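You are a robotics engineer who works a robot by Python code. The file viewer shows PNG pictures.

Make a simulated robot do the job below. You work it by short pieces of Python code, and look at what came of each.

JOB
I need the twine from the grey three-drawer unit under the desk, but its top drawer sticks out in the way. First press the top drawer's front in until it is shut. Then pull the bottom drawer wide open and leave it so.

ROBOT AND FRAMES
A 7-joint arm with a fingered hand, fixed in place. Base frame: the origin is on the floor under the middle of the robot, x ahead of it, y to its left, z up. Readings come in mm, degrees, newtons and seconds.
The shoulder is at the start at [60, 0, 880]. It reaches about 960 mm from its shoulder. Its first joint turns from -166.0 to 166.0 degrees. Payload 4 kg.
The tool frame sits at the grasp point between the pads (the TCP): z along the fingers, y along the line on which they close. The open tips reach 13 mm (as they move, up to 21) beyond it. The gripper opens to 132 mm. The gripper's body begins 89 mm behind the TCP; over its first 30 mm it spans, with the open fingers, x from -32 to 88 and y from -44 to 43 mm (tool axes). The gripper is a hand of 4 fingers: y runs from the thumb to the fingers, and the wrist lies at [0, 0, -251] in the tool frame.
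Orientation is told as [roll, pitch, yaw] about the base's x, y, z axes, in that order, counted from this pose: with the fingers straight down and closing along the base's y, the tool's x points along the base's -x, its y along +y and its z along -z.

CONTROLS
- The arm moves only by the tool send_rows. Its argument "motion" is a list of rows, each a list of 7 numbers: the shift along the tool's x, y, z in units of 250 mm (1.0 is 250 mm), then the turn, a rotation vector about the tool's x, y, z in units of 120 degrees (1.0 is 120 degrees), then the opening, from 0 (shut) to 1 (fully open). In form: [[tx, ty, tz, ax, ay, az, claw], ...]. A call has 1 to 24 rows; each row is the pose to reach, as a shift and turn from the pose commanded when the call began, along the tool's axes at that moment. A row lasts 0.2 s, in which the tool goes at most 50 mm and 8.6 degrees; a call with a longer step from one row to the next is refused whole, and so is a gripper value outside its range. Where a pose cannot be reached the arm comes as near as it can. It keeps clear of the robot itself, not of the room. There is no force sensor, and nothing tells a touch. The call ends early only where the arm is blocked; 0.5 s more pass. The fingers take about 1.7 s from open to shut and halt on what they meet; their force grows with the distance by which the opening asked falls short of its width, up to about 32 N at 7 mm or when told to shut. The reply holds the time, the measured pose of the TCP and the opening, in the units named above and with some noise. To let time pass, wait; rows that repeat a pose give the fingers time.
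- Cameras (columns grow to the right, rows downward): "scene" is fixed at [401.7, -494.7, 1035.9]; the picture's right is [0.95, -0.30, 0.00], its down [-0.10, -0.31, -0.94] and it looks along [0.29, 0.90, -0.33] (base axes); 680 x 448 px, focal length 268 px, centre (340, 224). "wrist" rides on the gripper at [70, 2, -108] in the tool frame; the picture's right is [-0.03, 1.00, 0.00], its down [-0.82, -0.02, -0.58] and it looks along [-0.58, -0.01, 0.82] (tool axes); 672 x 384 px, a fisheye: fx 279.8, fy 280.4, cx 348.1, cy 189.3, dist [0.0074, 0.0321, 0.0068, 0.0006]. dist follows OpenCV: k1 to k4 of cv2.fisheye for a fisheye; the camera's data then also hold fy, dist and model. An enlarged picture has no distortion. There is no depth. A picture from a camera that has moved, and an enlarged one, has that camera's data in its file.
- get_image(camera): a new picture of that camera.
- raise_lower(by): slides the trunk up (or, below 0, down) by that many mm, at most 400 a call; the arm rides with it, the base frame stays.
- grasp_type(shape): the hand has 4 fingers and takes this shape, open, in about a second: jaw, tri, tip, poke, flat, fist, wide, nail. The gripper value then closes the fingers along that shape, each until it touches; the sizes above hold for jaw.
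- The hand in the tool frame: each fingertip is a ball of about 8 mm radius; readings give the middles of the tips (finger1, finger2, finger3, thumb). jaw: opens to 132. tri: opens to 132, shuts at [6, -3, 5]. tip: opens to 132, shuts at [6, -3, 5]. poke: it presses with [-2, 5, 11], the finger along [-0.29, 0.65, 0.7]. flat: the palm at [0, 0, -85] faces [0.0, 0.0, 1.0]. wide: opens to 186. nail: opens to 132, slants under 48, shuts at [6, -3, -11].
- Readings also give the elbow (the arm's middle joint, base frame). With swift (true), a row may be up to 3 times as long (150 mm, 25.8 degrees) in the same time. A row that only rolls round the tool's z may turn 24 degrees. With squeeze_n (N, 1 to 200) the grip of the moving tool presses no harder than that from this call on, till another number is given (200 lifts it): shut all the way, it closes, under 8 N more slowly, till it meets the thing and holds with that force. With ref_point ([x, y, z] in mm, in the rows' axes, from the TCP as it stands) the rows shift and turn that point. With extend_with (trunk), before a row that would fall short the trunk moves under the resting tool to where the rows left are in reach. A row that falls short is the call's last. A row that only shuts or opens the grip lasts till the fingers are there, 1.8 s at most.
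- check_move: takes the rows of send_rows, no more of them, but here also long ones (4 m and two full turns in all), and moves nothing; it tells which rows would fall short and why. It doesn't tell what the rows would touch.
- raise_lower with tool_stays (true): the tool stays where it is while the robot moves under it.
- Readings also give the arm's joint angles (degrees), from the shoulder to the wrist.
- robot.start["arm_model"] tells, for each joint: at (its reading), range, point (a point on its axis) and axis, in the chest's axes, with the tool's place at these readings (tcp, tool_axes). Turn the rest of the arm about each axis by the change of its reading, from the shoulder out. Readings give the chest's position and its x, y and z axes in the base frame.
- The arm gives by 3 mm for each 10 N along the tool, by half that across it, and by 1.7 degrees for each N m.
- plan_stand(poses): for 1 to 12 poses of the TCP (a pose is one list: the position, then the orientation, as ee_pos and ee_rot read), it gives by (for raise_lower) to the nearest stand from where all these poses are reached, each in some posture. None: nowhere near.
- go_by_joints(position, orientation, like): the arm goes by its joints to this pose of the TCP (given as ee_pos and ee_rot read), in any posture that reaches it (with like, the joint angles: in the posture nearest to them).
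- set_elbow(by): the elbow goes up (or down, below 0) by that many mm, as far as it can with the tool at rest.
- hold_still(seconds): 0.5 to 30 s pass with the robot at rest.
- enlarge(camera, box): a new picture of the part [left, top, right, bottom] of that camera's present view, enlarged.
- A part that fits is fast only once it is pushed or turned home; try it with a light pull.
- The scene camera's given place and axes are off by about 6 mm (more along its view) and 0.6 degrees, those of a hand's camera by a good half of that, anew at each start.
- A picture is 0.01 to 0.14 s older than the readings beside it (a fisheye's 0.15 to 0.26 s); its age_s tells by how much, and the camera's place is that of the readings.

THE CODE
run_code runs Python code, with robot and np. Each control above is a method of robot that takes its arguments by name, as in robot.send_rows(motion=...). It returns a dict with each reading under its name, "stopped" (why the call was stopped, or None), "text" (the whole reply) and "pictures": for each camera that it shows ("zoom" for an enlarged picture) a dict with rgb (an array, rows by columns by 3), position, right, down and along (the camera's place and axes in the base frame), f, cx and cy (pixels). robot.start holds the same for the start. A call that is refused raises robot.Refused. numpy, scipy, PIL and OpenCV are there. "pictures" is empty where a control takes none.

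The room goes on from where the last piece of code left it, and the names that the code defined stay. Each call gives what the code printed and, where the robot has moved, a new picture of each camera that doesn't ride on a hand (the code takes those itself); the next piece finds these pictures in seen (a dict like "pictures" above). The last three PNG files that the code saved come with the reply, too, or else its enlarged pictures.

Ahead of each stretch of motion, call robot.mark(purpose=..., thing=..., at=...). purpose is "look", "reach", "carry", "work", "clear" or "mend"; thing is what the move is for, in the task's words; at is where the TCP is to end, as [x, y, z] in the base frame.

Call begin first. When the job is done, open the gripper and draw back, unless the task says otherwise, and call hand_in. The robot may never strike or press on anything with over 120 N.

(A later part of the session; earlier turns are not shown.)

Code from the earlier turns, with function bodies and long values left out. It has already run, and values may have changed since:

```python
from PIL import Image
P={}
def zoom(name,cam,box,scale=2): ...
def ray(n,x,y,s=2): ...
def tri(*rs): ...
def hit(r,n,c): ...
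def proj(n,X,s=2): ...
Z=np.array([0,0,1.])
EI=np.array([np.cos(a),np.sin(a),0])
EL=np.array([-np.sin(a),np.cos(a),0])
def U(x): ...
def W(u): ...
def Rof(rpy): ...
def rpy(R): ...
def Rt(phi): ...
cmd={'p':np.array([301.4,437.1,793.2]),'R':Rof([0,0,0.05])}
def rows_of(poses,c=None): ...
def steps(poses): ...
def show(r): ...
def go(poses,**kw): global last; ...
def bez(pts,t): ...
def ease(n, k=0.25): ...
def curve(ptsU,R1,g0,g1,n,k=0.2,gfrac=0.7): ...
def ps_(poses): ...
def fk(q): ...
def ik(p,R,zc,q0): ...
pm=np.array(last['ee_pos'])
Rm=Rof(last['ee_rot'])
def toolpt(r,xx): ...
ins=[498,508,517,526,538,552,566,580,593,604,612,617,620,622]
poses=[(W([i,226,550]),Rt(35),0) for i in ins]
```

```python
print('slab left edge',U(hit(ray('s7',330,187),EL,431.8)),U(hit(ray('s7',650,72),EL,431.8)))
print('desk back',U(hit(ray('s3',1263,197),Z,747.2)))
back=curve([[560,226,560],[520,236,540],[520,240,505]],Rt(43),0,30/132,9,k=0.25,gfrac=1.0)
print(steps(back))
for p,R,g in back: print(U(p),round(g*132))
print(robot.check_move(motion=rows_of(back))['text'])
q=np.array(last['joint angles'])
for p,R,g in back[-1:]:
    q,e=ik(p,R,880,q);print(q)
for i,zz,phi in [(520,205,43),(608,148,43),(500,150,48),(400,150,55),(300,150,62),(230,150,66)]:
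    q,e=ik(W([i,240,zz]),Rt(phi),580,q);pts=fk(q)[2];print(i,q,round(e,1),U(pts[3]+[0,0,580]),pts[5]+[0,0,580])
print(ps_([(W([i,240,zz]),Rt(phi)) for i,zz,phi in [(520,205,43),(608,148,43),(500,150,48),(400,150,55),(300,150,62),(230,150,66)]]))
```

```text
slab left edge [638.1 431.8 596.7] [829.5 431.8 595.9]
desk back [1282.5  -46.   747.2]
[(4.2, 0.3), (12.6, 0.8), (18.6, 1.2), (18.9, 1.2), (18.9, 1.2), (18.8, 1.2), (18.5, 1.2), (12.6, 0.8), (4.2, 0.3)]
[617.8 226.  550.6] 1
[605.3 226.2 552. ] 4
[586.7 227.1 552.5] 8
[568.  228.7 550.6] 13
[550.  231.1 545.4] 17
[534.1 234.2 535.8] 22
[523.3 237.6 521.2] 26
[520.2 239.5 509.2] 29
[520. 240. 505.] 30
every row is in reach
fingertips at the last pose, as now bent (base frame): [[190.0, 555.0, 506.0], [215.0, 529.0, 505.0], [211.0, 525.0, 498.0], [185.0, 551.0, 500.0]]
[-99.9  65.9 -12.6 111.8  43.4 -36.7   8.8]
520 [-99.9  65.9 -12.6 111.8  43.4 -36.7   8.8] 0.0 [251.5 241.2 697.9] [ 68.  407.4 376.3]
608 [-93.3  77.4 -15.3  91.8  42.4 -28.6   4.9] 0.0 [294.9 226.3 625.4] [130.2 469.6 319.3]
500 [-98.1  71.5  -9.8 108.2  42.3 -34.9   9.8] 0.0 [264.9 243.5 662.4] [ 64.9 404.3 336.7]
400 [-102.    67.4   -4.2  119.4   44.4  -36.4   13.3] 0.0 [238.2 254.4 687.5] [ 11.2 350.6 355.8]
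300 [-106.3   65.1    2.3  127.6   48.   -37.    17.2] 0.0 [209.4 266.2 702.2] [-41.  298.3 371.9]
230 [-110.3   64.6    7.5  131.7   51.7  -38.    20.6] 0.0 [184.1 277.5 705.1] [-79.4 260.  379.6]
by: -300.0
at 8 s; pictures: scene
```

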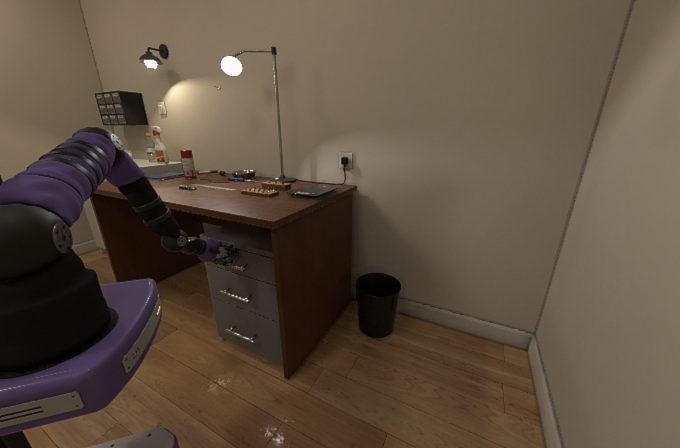

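```python
back=curve([[570,226,556],[543,236,547],[545,240,509]],Rt(43),0,30/132,8,k=0.25,gfrac=1.0)
back=[(p,R,g) for (p,R,_),g in zip(back,np.array([0,0,0,6,14,22,30,30])/132)]
robot.mark(purpose='clear',thing="top drawer's front",at=[float(v) for v in back[-1][0]])
r=go(back)
robot.mark(purpose='reach',thing="bottom drawer's handle",at=[float(v) for v in W([545,240,209])])
r=robot.raise_lower(by=-300);last=r
cmd['p']=cmd['p']-[0,0,300];show(r);print(r['trunk travel left (down, up)'])
zoom('s10','scene',[180,270,294,370])
zoom('w10','wrist',[190,30,510,350])
```

```text
t 9.7 U [546.7 240.  508.1] cmdU [545. 240. 509.] rot [47.2, -0.1, -45.1] cmd [ 47.   0. -45.] w 29.2 stopped None
 q [-98.2, 66.0, -13.7, 108.5, 43.2, -34.0, 6.7] elbowU [261.9 234.9 998.2] chest [1.4, -0.8, 880.4] tips [[17.8, 22.9, 4.5], [-18.2, 23.1, 4.9], [-18.5, -23.5, 5.4], [17.8, -22.7, 4.9]]
t 14.0 U [544.7 240.1 209.9] cmdU [545. 240. 209.] rot [47.1, -0.2, -45.1] cmd [ 47.   0. -45.] w 29.2 stopped None
 q [-98.8, 66.2, -14.3, 108.5, 42.8, -33.7, 7.5] elbowU [258.6 237.8 695.2] chest [0.3, 0.8, 580.8] tips [[17.8, 22.9, 4.5], [-18.2, 23.1, 4.9], [-18.5, -23.5, 5.4], [17.8, -22.7, 4.9]]
[-25.0, 565.0]
s10 (448, 680, 3) {'position': [401.7, -494.7, 1035.9], 'right': [0.9524, -0.3048, 0.0], 'down': [-0.1003, -0.3134, -0.9443], 'along': [0.2878, 0.8994, -0.329], 'f': 1201.4, 'cx': 801.4, 'cy': -206.1, 'age_s': 0.047}
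w10 (672, 672, 3) {'position': [109.8, 551.1, 282.4], 'right': [0.4989, 0.462, 0.7332], 'down': [0.2658, -0.8868, 0.378], 'along': [0.8248, 0.0063, -0.5653], 'f': 467.2, 'cx': 330.9, 'cy': 334.1, 'age_s': 0.182}
at 14 s; pictures: scene, s10.png, w10.png
```

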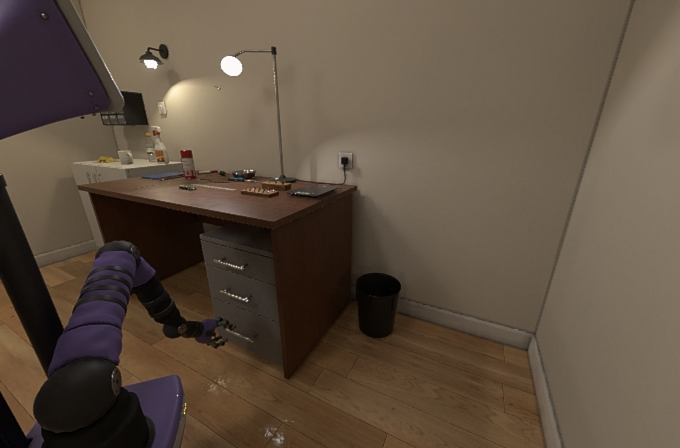

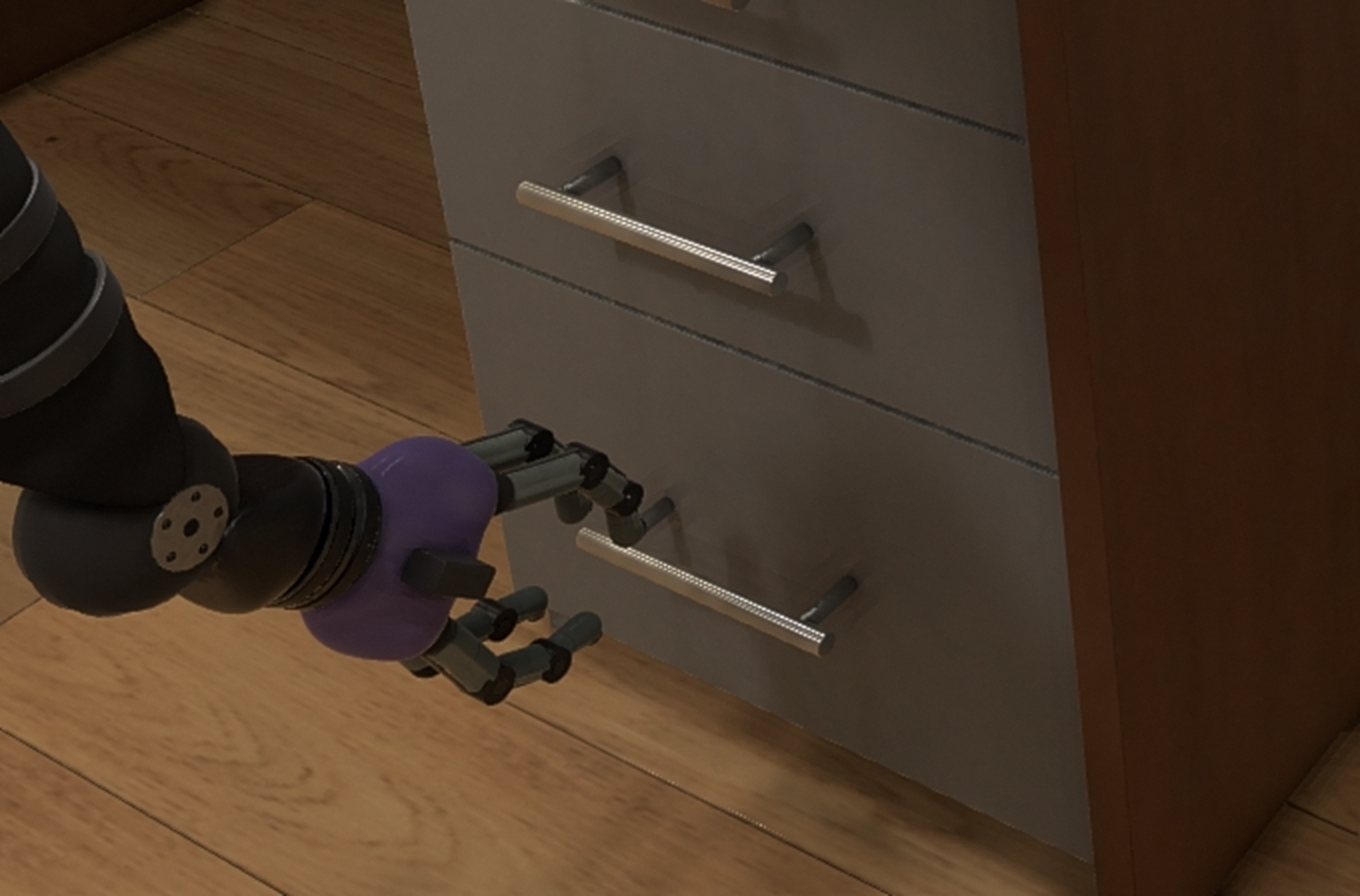

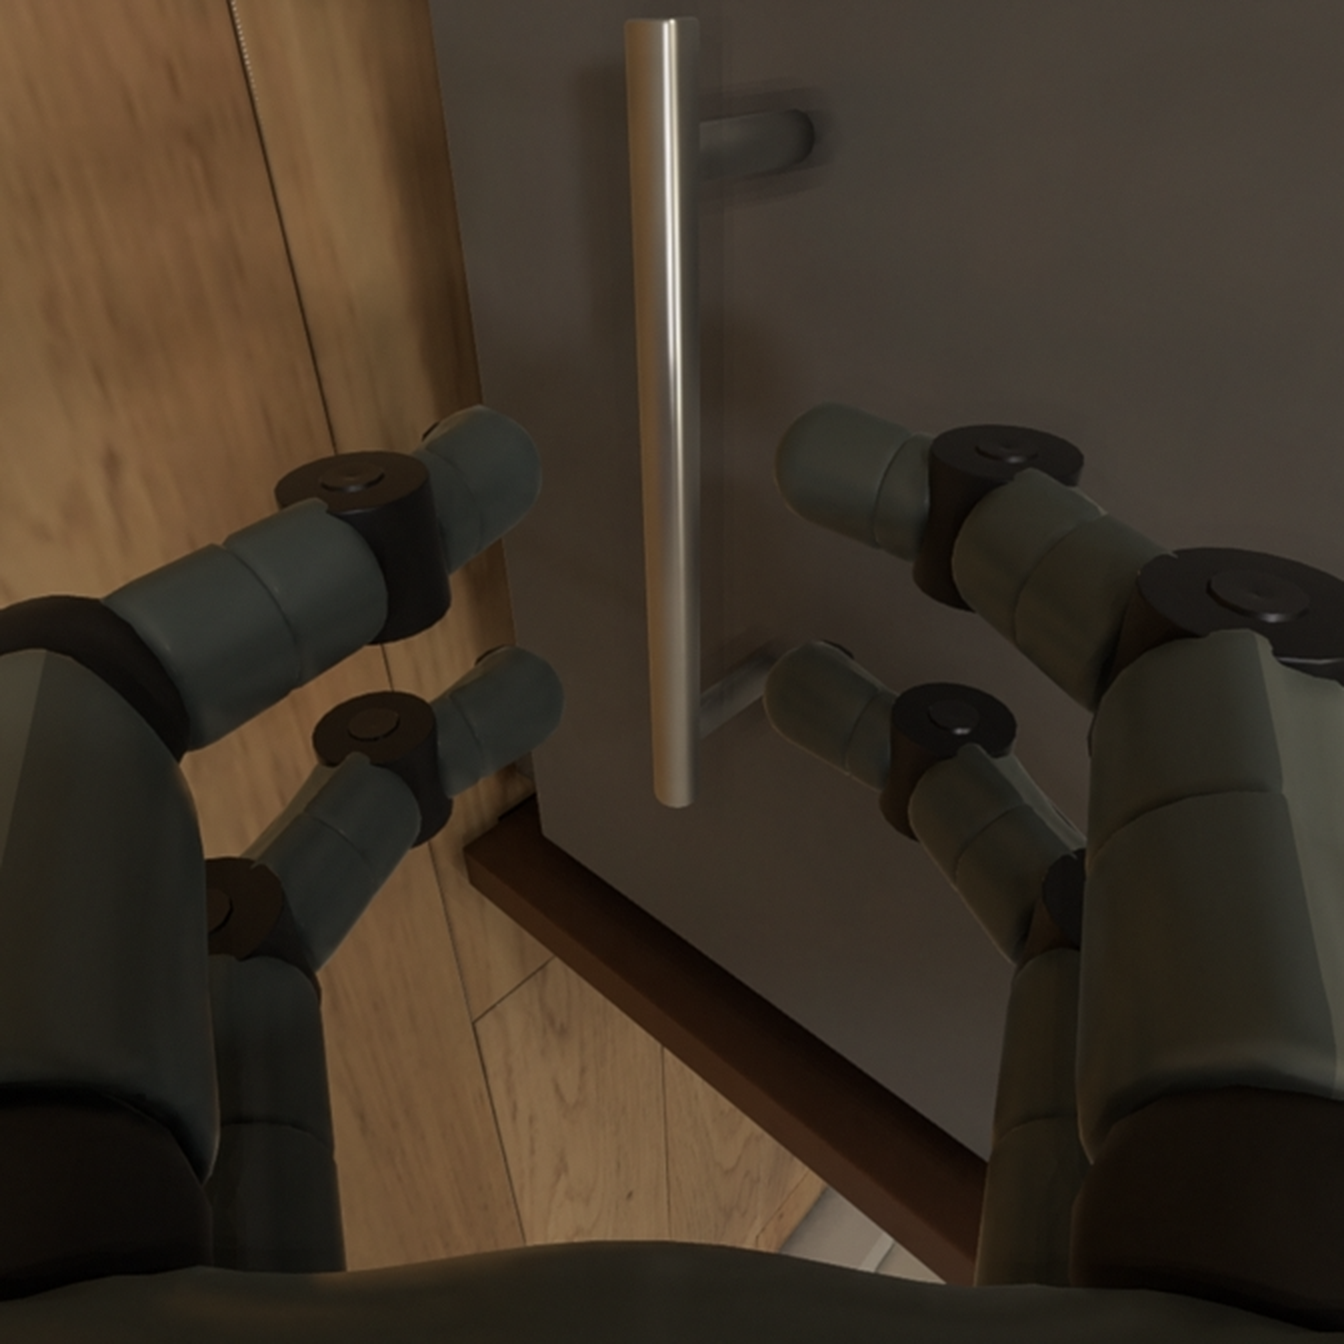

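```python
pm=np.array(last['ee_pos']);Rm=Rof(last['ee_rot'])
for nm,rs in [('barL',[ray('w10',662,22),ray('s2',409,317),ray('w6',84,105)]),('barR',[ray('w10',674,798),ray('s2',695,440),ray('w6',215,469)]),('barL2',[ray('w10',662,22),ray('s2',409,317)]),('barR2',[ray('w10',674,798),ray('s2',695,440)]),
 ('postL',[ray('w10',797,138),ray('s2',508,276),ray('w6',186,154)])]:
    x,e=tri(*rs);print(nm,U(x),e,'tool',Rm.T@(x-pm))
for nm,qq,xx in [('dist low',(352,480),27),('dist up',(1005,450),27),('mid up',(1258,597),28),('far dist low',(373,725),-9),('far dist up',(953,716),-9),('tip low',(490,470),18),('tip up',(828,465),18),('far tip low',(520,698),-18),('far tip up',(808,692),-18)]:
    print(nm,toolpt(ray('w10',*qq),xx))
print('front BR corner',U(hit(ray('w10',543,835),EI,640)))
```

```text
barL [603.4 308.7 154.3] [1.7, 3.7, 2.7] tool [69.  -0.6 80.6]
barR [602.  139.4 156.4] [0.9, 1.3, 1.8] tool [-100.4   -0.4   78.8]
barL2 [601.7 309.2 154.5] [2.5, 2.5] tool [69.5 -1.7 79.2]
barR2 [600.8 139.1 156.4] [0.4, 0.4] tool [-100.7   -1.1   77.9]
postL [641.2 288.8 155.9] [1.3, 3.5, 2.8] tool [ 49.1  26.2 107.3]
dist low (array([ 27. , -37.3,  -2.7]), array([-27.4,  27. , -25.6]))
dist up (array([27. , 40.9,  1.1]), array([28.7, 27.1, 29.1]))
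mid up (array([ 28. ,  51.8, -35.6]), array([ 9.2, 28.2, 62.1]))
far dist low (array([ -9. , -41.9,  -4. ]), array([-31.5,  -9. , -28. ]))
far dist up (array([-9. , 38.6, -4.9]), array([22.7, -8.9, 31.6]))
tip low (array([ 18. , -25.6,  20.5]), array([ -2.4,  17.9, -32.7]))
tip up (array([18. , 22.9, 19.1]), array([29.6, 18. ,  3.7]))
far tip low (array([-18. , -24.5,  13.5]), array([ -6.8, -18.1, -27.1]))
far tip up (array([-18. ,  21.6,  13.4]), array([ 24.5, -18. ,   6.8]))
front BR corner [640.   17.7  41.1]
at 14 s; pictures: none, as the robot has not moved
```

```python
from PIL import ImageDraw
im=Image.open('w10.png').convert('RGB');d=ImageDraw.Draw(im)
for t in last['fingertips']:
    X=pm+Rm@np.array(t);c=proj('w10',X);dist=(X-P['w10']['position'])@P['w10']['along'];rr=8*2*P['w10']['f']/dist
    d.ellipse([c[0]-rr,c[1]-rr,c[0]+rr,c[1]+rr],outline='red')
im.crop((200,300,1200,900)).save('o1.png')
im=Image.open('s10.png').convert('RGB');d=ImageDraw.Draw(im)
for t in last['fingertips']:
    X=pm+Rm@np.array(t);c=proj('s10',X);dist=(X-P['s10']['position'])@P['s10']['along'];rr=8*2*P['s10']['f']/dist
    d.ellipse([c[0]-rr,c[1]-rr,c[0]+rr,c[1]+rr],outline='red')
im.crop((400,400,800,720)).resize((1200,960),Image.LANCZOS).save('o2.png')
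```

```text
at 14 s; pictures: o1.png, o2.png
```

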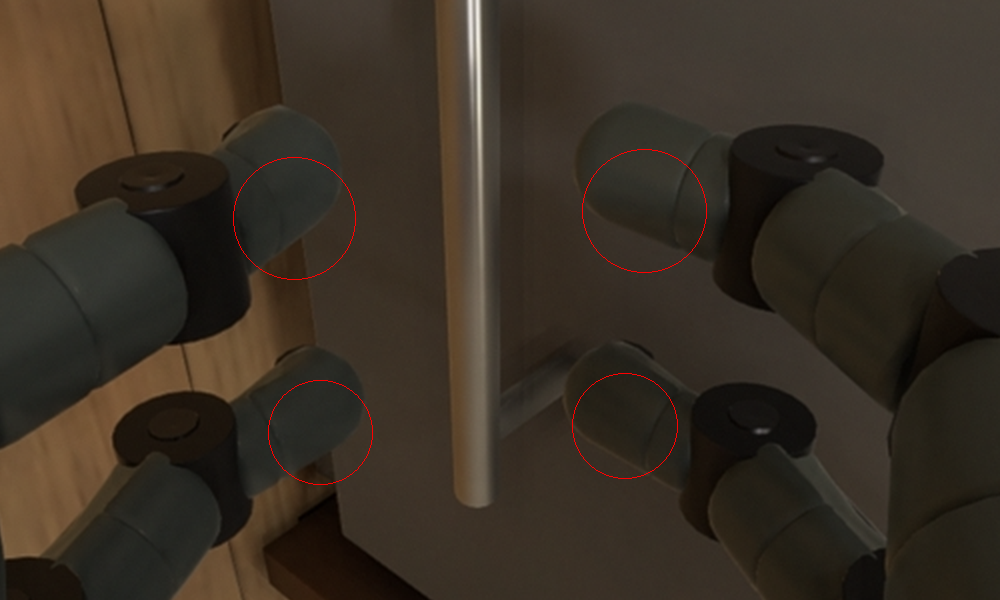

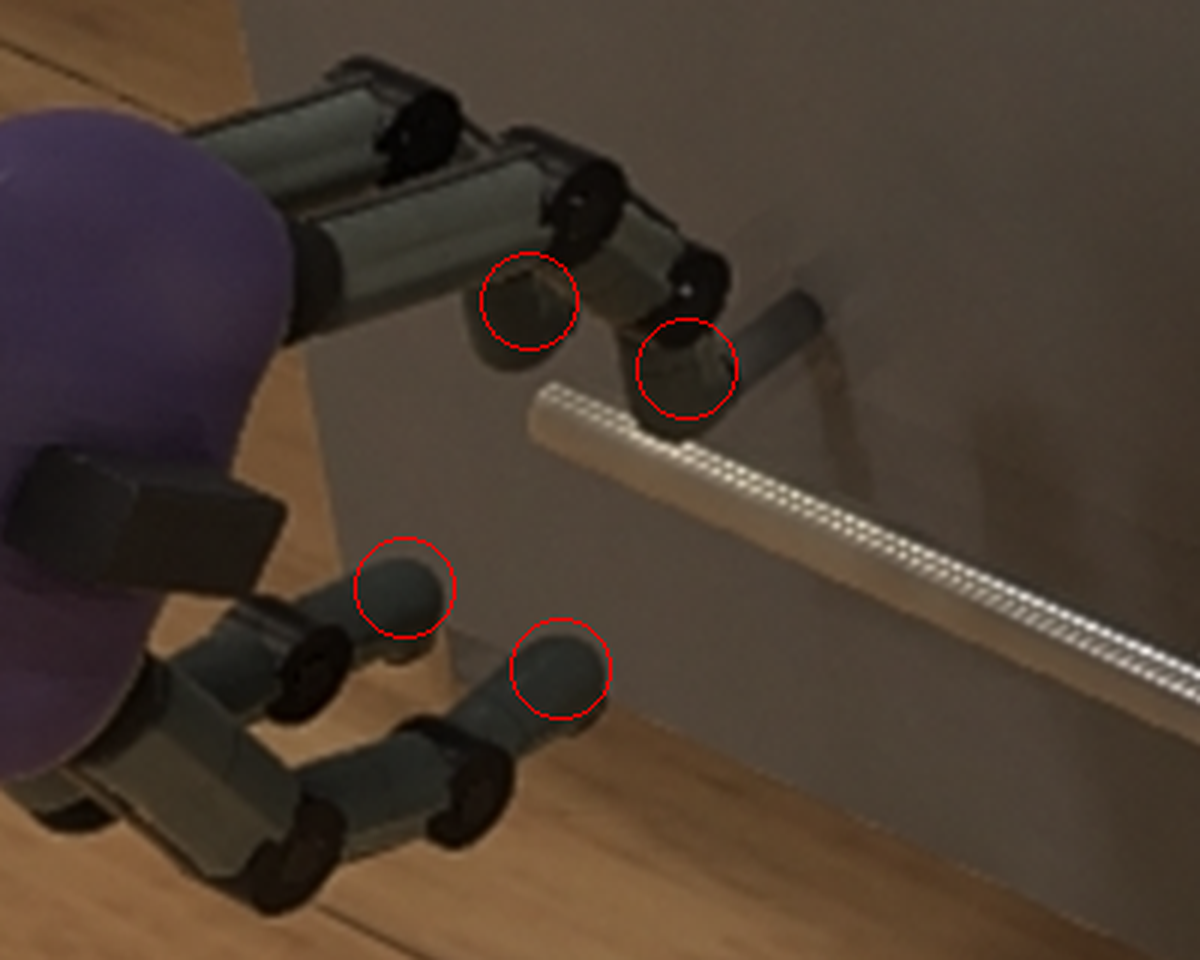

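```python
BAR=np.array([603,240,155.])
def at_bar(bar,phi,y,z):
    R=Rt(phi); return W(bar)-R@np.array([0,y,z]),R
poses=[(*at_bar(BAR,43,y,z),g/132) for y,z,g in [(0.5,72,30),(1,56,30),(2,37,30),(3,20,30),(3,7,30),(3,-3,26),(3,-9,20),(3,-11,12),(3,-11,0)]]
for p,R,g in poses: print(U(p))
pull_test=[(*at_bar(np.array([i,240,155.]),ph,3,-11),0) for i,ph in [(550,44),(500,47),(450,50),(400,54),(350,57),(300,60),(260,63),(230,65),(200,68)]]
print(robot.check_move(motion=rows_of(poses+pull_test))['text'])
robot.mark(purpose='reach',thing="bottom drawer's handle",at=[float(v) for v in poses[-1][0]])
r=go(poses)
zoom('s11','scene',[200,305,280,365])
zoom('w11','wrist',[190,30,510,350])
```

```text
[550.  240.  203.7]
[561.4 240.  192.5]
[574.6 240.  178.8]
[586.3 240.  166.4]
[595.8 240.  157.6]
[603.1 240.  150.8]
[607.5 240.  146.7]
[609.  240.  145.3]
[609.  240.  145.3]
would fall short: row 18 (row 18: the arm would meet the robot's body; short by 9.0 mm and 1.0 degrees; no clear posture reaches the last pose from here; it does with the tool turned by [-11.0, 11.0, 0.0] degrees about the base axes; with extend_with the robot looks for a place from which the rows are in reach)
fingertips at the last pose, as now bent (base frame): [[-24.0, 342.0, 148.0], [2.0, 316.0, 148.0], [-28.0, 286.0, 130.0], [-54.0, 311.0, 130.0]]
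t 16.9 U [608.3 242.  144.9] cmdU [609.  240.  145.3] rot [47.1, -0.2, -45.1] cmd [ 47.   0. -45.] w 0.0 stopped None
 q [-93.7, 78.1, -15.5, 91.0, 43.1, -28.5, 4.7] elbowU [293.7 229.2 620.5] chest [0.6, 0.8, 580.8] tips [[18.2, 6.5, 2.5], [-18.3, 5.3, 4.3], [-17.9, -4.7, 5.0], [18.2, -3.0, 3.7]]
s11 (448, 680, 3) {'position': [401.7, -494.7, 1035.9], 'right': [0.9524, -0.3048, 0.0], 'down': [-0.1003, -0.3134, -0.9443], 'along': [0.2878, 0.8994, -0.329], 'f': 2002.3, 'cx': 1086.7, 'cy': -604.8, 'age_s': 0.032}
w11 (672, 672, 3) {'position': [153.7, 595.7, 218.6], 'right': [0.4978, 0.4632, 0.7332], 'down': [0.2677, -0.8862, 0.3782], 'along': [0.8249, 0.0081, -0.5652], 'f': 467.2, 'cx': 330.9, 'cy': 334.1, 'age_s': 0.168}
at 17 s; pictures: scene, s11.png, w11.png
```

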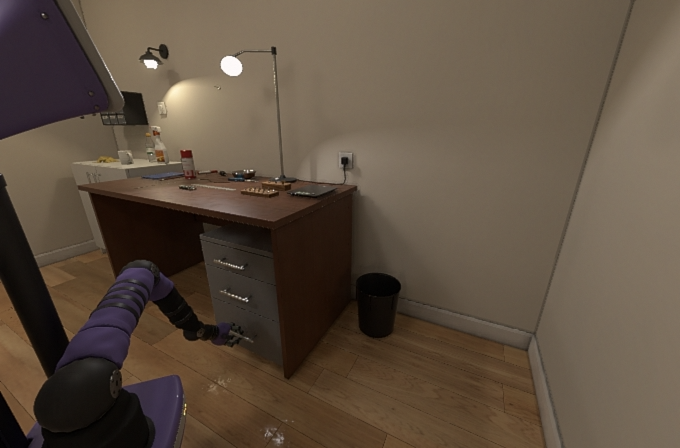

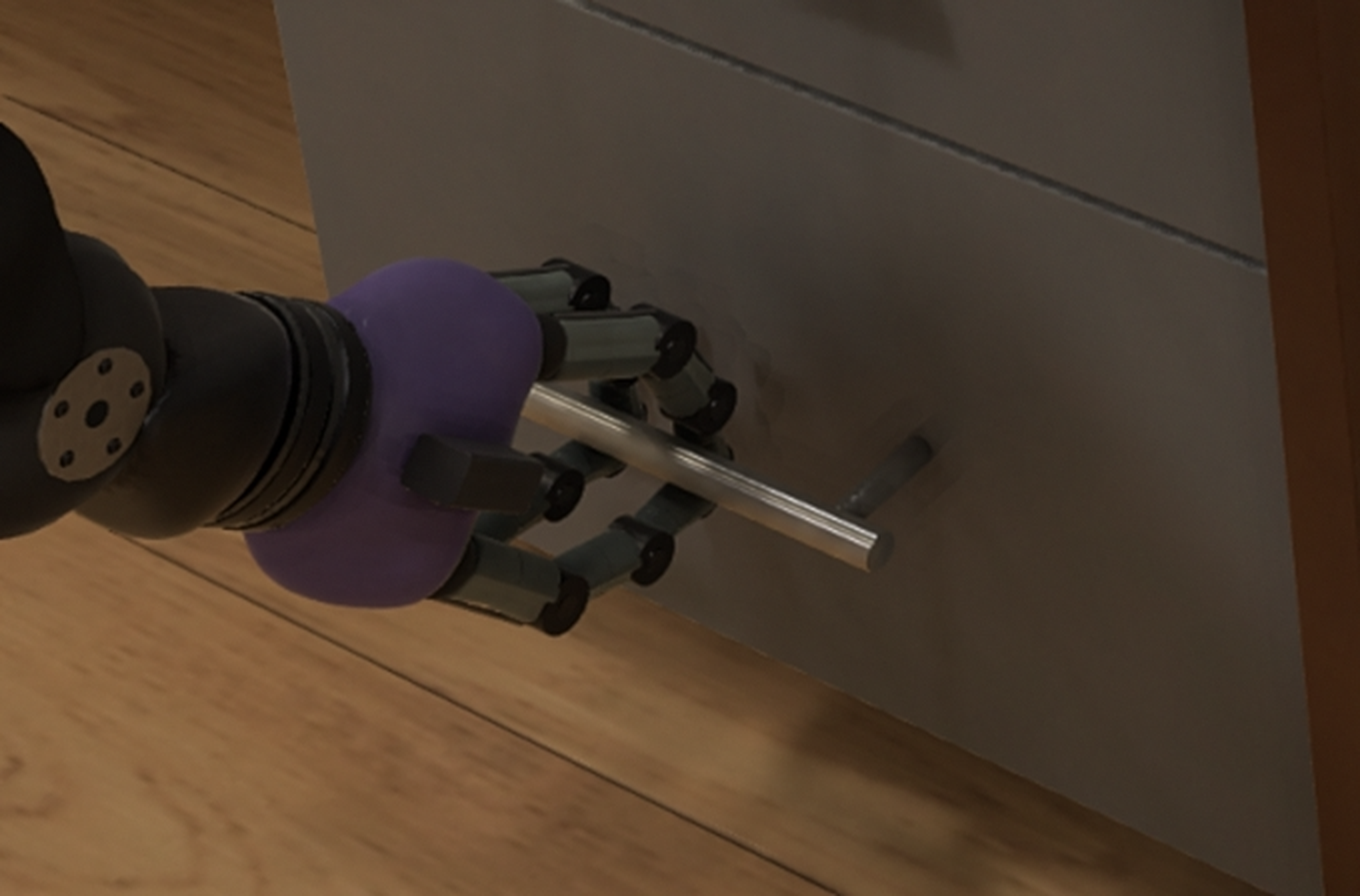

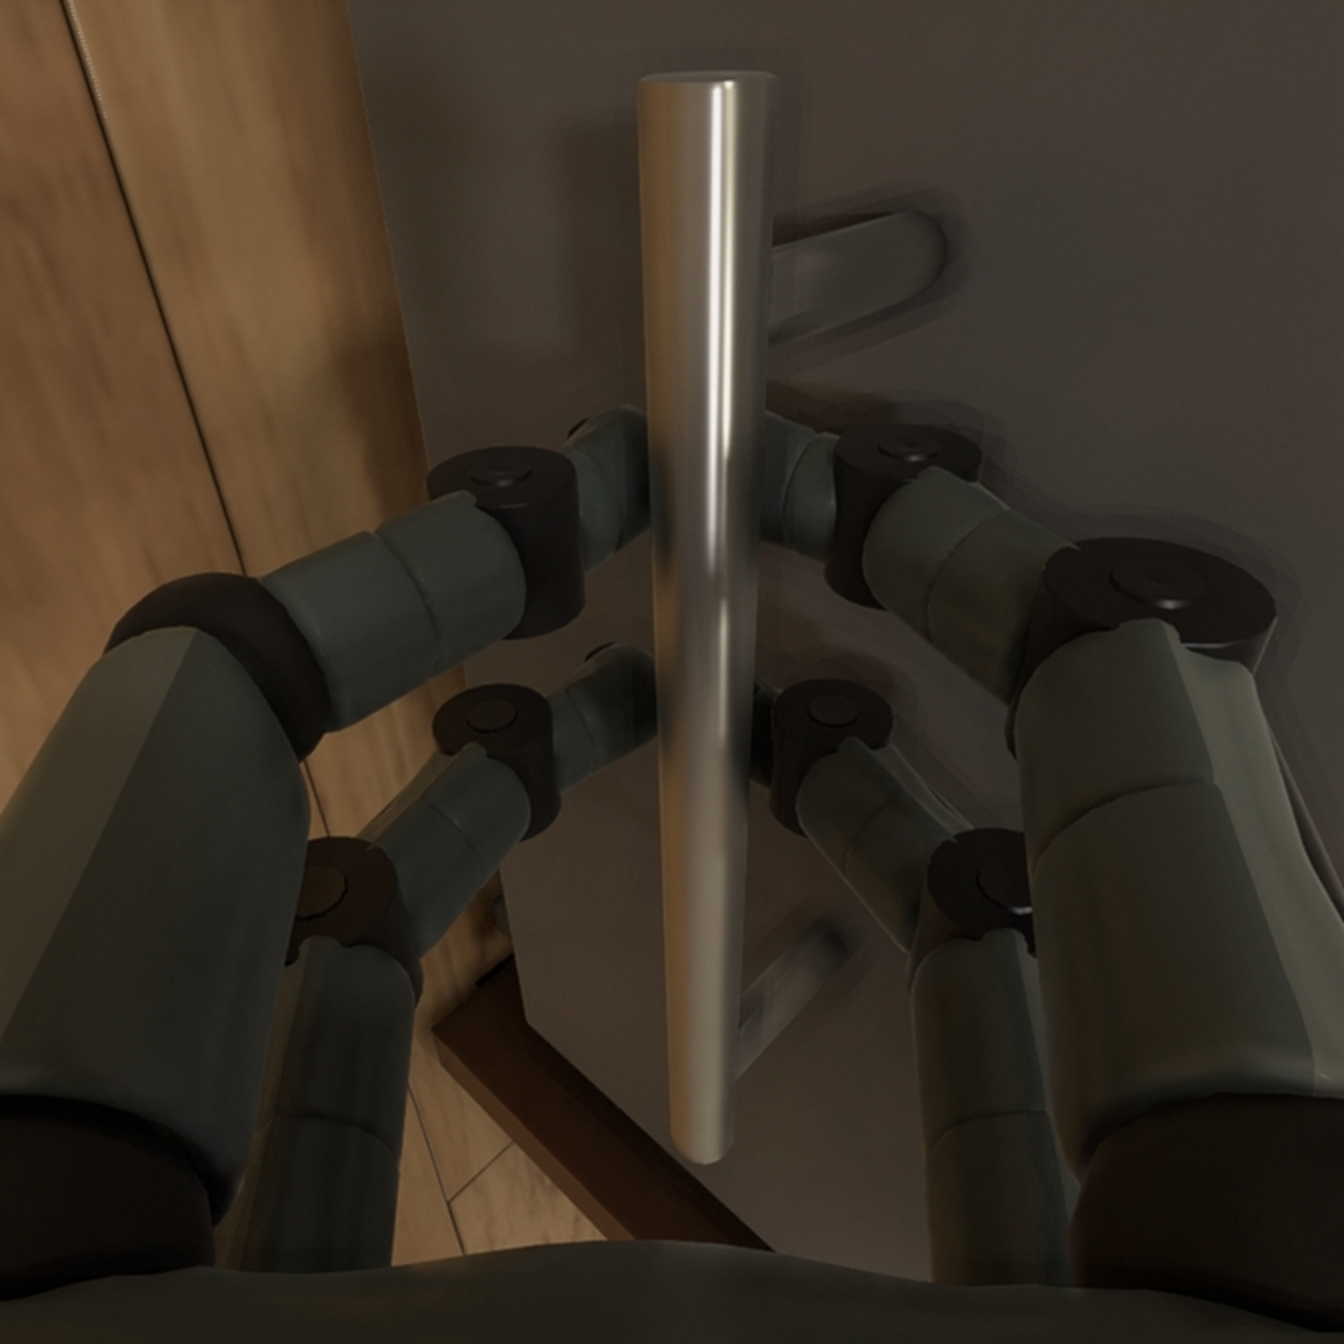

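```python
def phi_of(i): return float(np.interp(i,[200,230,300,400,500,603],[69,66,60.5,54,48,43]))
def pull_pose(i,g=0): return (*at_bar(np.array([i,240,155.]),phi_of(i),3,-11),g)
s=ease(14,0.3)
poses=[pull_pose(603-230*v) for v in s]
print(steps(poses))
robot.mark(purpose='work',thing="pull the bottom drawer wide open",at=[float(v) for v in poses[-1][0]])
r=go(poses)
zoom('s12','scene',[140,290,300,410])
zoom('w12','wrist',[170,10,530,370])
```

```text
[(2.8, 0.1), (8.5, 0.4), (14.1, 0.7), (19.7, 0.9), (23.6, 1.1), (23.7, 1.1), (23.7, 1.3), (23.7, 1.4), (23.7, 1.4), (23.6, 1.4), (19.8, 1.2), (14.1, 0.9), (8.5, 0.5), (2.8, 0.2)]
t 20.1 U [378.1 240.1 142.7] cmdU [376.7 240.  144.2] rot [34.3, 0.2, -45.0] cmd [ 34.2   0.  -45. ] w 0.0 stopped None
 q [-103.0, 67.9, -2.7, 120.9, 45.1, -37.9, 14.7] elbowU [234.  259.7 681.1] chest [0.5, -0.2, 578.0] tips [[18.2, 6.5, 2.5], [-18.6, 4.9, 4.2], [-18.2, -3.4, 3.6], [17.8, -2.1, 2.9]]
s12 (448, 680, 3) {'position': [401.7, -494.7, 1035.9], 'right': [0.9524, -0.3048, 0.0], 'down': [-0.1003, -0.3134, -0.9443], 'along': [0.2878, 0.8994, -0.329], 'f': 1001.1, 'cx': 788.0, 'cy': -246.4, 'age_s': 0.035}
w12 (672, 672, 3) {'position': [5.9, 446.5, 231.2], 'right': [0.6046, 0.5636, 0.5628], 'down': [0.3343, -0.8209, 0.463], 'along': [0.723, -0.0918, -0.6848], 'f': 389.3, 'cx': 331.2, 'cy': 334.1, 'age_s': 0.17}
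at 20 s; pictures: scene, s12.png, w12.png
```

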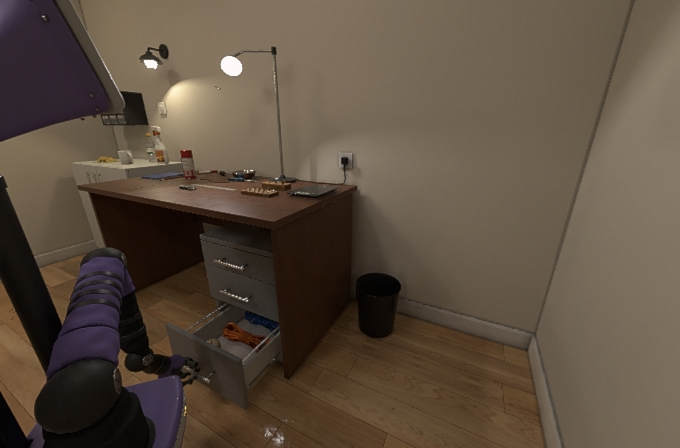

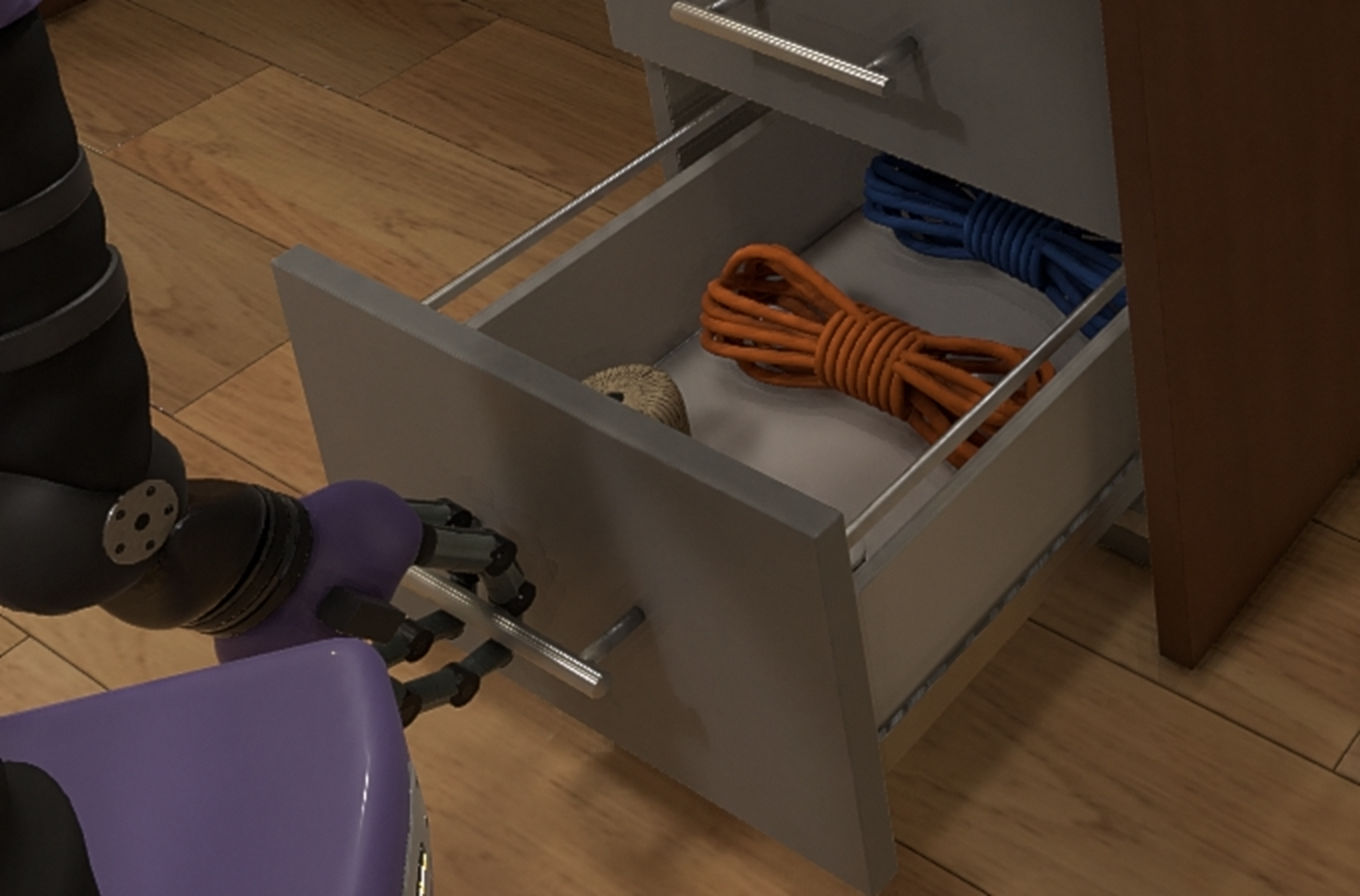

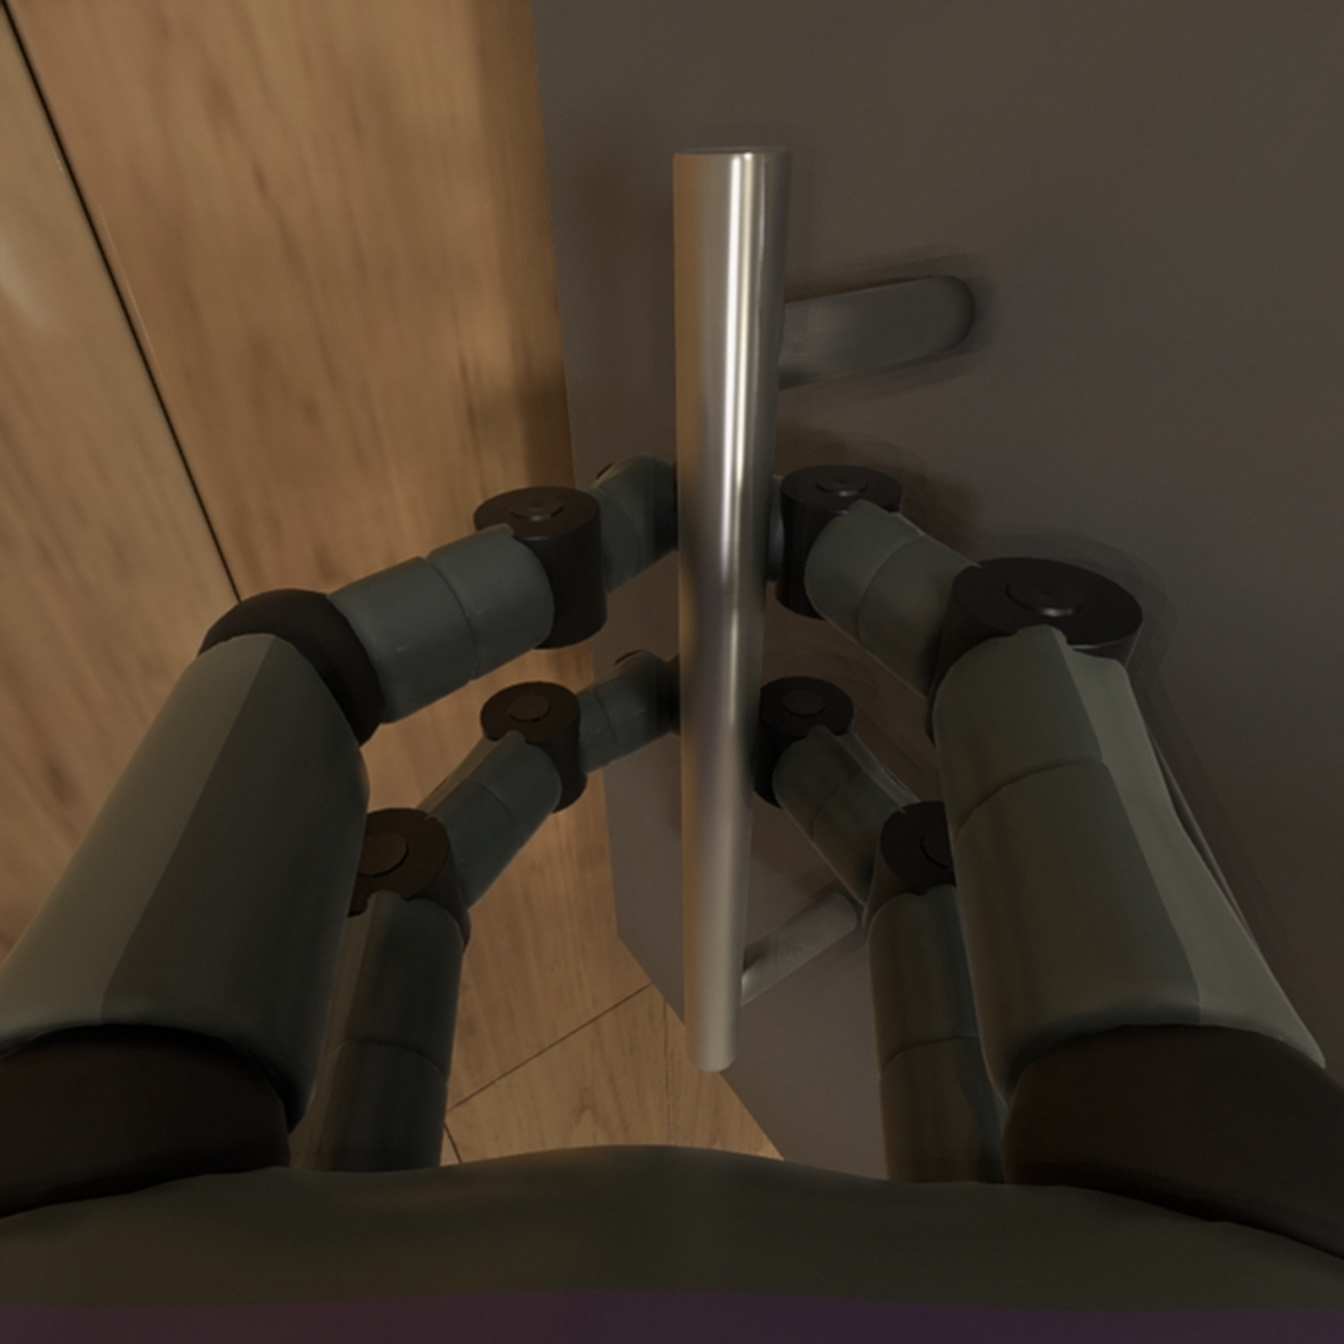

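```python
print('front TL',U(hit(ray('s12',274,264),EL,431.8)),'TR',U(hit(ray('s12',818,537),EL,16.8)),'bar',U(hit(ray('s12',599,686),EL,142)))
for l in (395,405):
    print(l,[U(hit(ray('s12',*q),EL,l)) for q in [(660,360),(865,205),(480,325),(775,112)]])
for q in [(880,160),(1000,215),(1120,255),(870,345),(640,385)]:
    print(q,U(hit(ray('s12',*q),Z,85)))
zoom('s13','scene',[215,295,290,350])
```

```text
front TL [416.  431.8 269.4] TR [419.4  16.8 269.4] bar [377.1 142.  152.9]
395 [array([605.2, 395. ,  65.2]), array([784.5, 395. ,  62.6]), array([497.3, 395. , 178.4]), array([721.1, 395. , 184.9])]
405 [array([611.7, 405. ,  55.7]), array([792.8, 405. ,  53.1]), array([502.8, 405. , 170.1]), array([728.7, 405. , 176.6])]
(880, 160) [807.6 399.9  85. ]
(1000, 215) [801.2 277.1  85. ]
(1120, 255) [807.4 173.3  85. ]
(870, 345) [663.8 262.9  85. ]
(640, 385) [570.5 366.9  85. ]
s13 (448, 680, 3) {'position': [401.7, -494.7, 1035.9], 'right': [0.9524, -0.3048, 0.0], 'down': [-0.1003, -0.3134, -0.9443], 'along': [0.2878, 0.8994, -0.329], 'f': 2184.3, 'cx': 1052.7, 'cy': -578.3, 'age_s': 0.035}
at 20 s; pictures: s13.png
```

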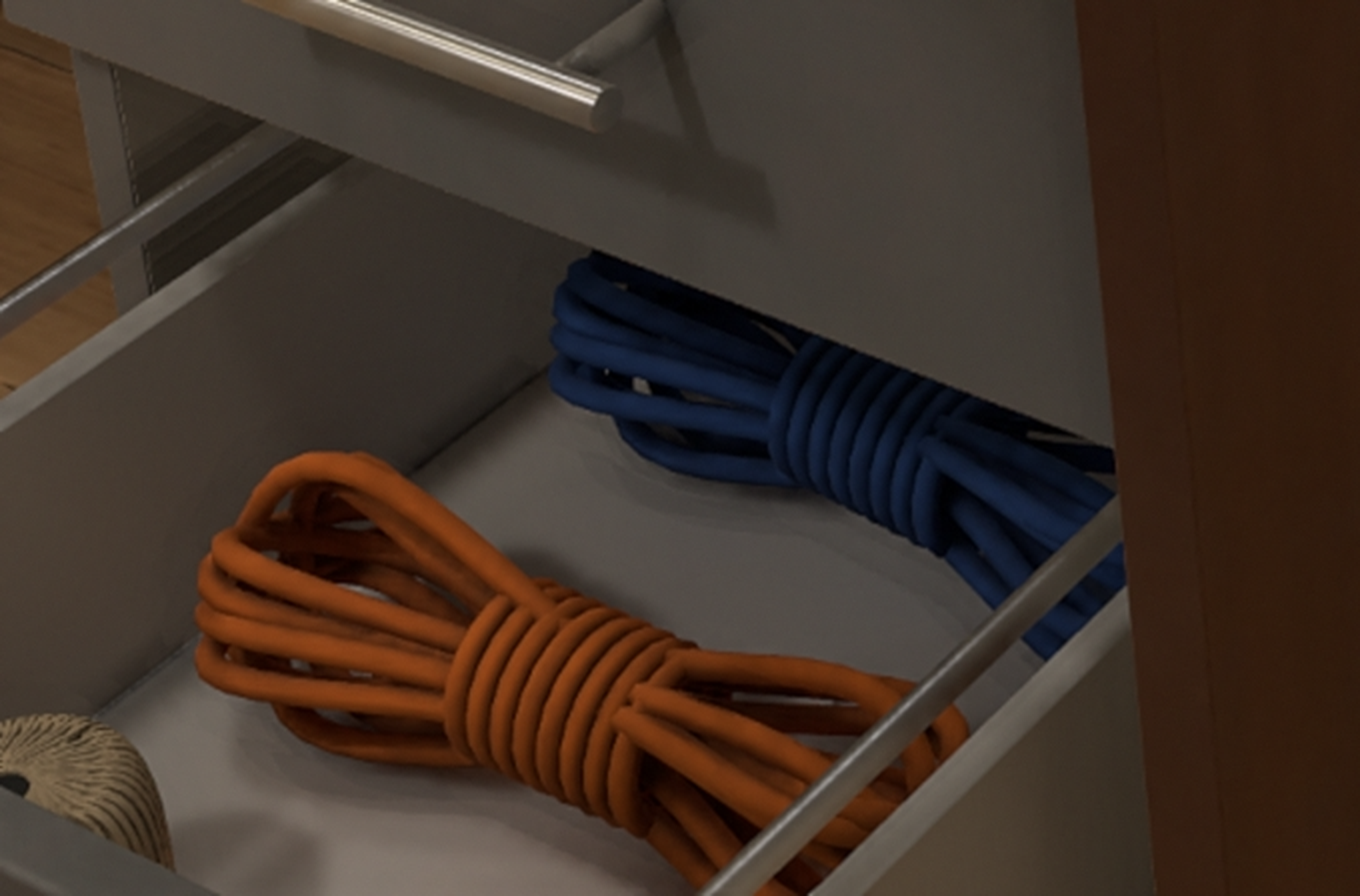

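```python
poses=[pull_pose(373-75*v) for v in ease(7,0.3)]
robot.mark(purpose='work',thing="pull the bottom drawer wide open",at=[float(v) for v in poses[-1][0]])
r=go(poses)
zoom('s14','scene',[130,295,300,425])
zoom('w14','wrist',[170,10,530,370])
```

```text
t 21.8 U [303.2 240.1 143. ] cmdU [300.8 240.  143.9] rot [29.7, -0.1, -45.2] cmd [ 29.3   0.  -45. ] w 0.0 stopped None
 q [-105.0, 67.1, 4.3, 126.5, 49.6, -40.6, 15.5] elbowU [215.3 264.4 691.9] chest [0.7, 0.5, 581.6] tips [[18.2, 6.5, 2.5], [-18.6, 4.9, 4.2], [-18.2, -3.4, 3.6], [17.8, -2.1, 2.9]]
s14 (448, 680, 3) {'position': [401.7, -494.7, 1035.9], 'right': [0.9524, -0.3048, 0.0], 'down': [-0.1003, -0.3134, -0.9443], 'along': [0.2878, 0.8994, -0.329], 'f': 924.1, 'cx': 770.8, 'cy': -244.7, 'age_s': 0.036}
w14 (672, 672, 3) {'position': [-42.7, 398.3, 236.0], 'right': [0.6335, 0.5949, 0.4949], 'down': [0.3589, -0.7924, 0.4931], 'along': [0.6854, -0.1347, -0.7155], 'f': 389.3, 'cx': 331.2, 'cy': 334.1, 'age_s': 0.171}
at 22 s; pictures: scene, s14.png, w14.png
```

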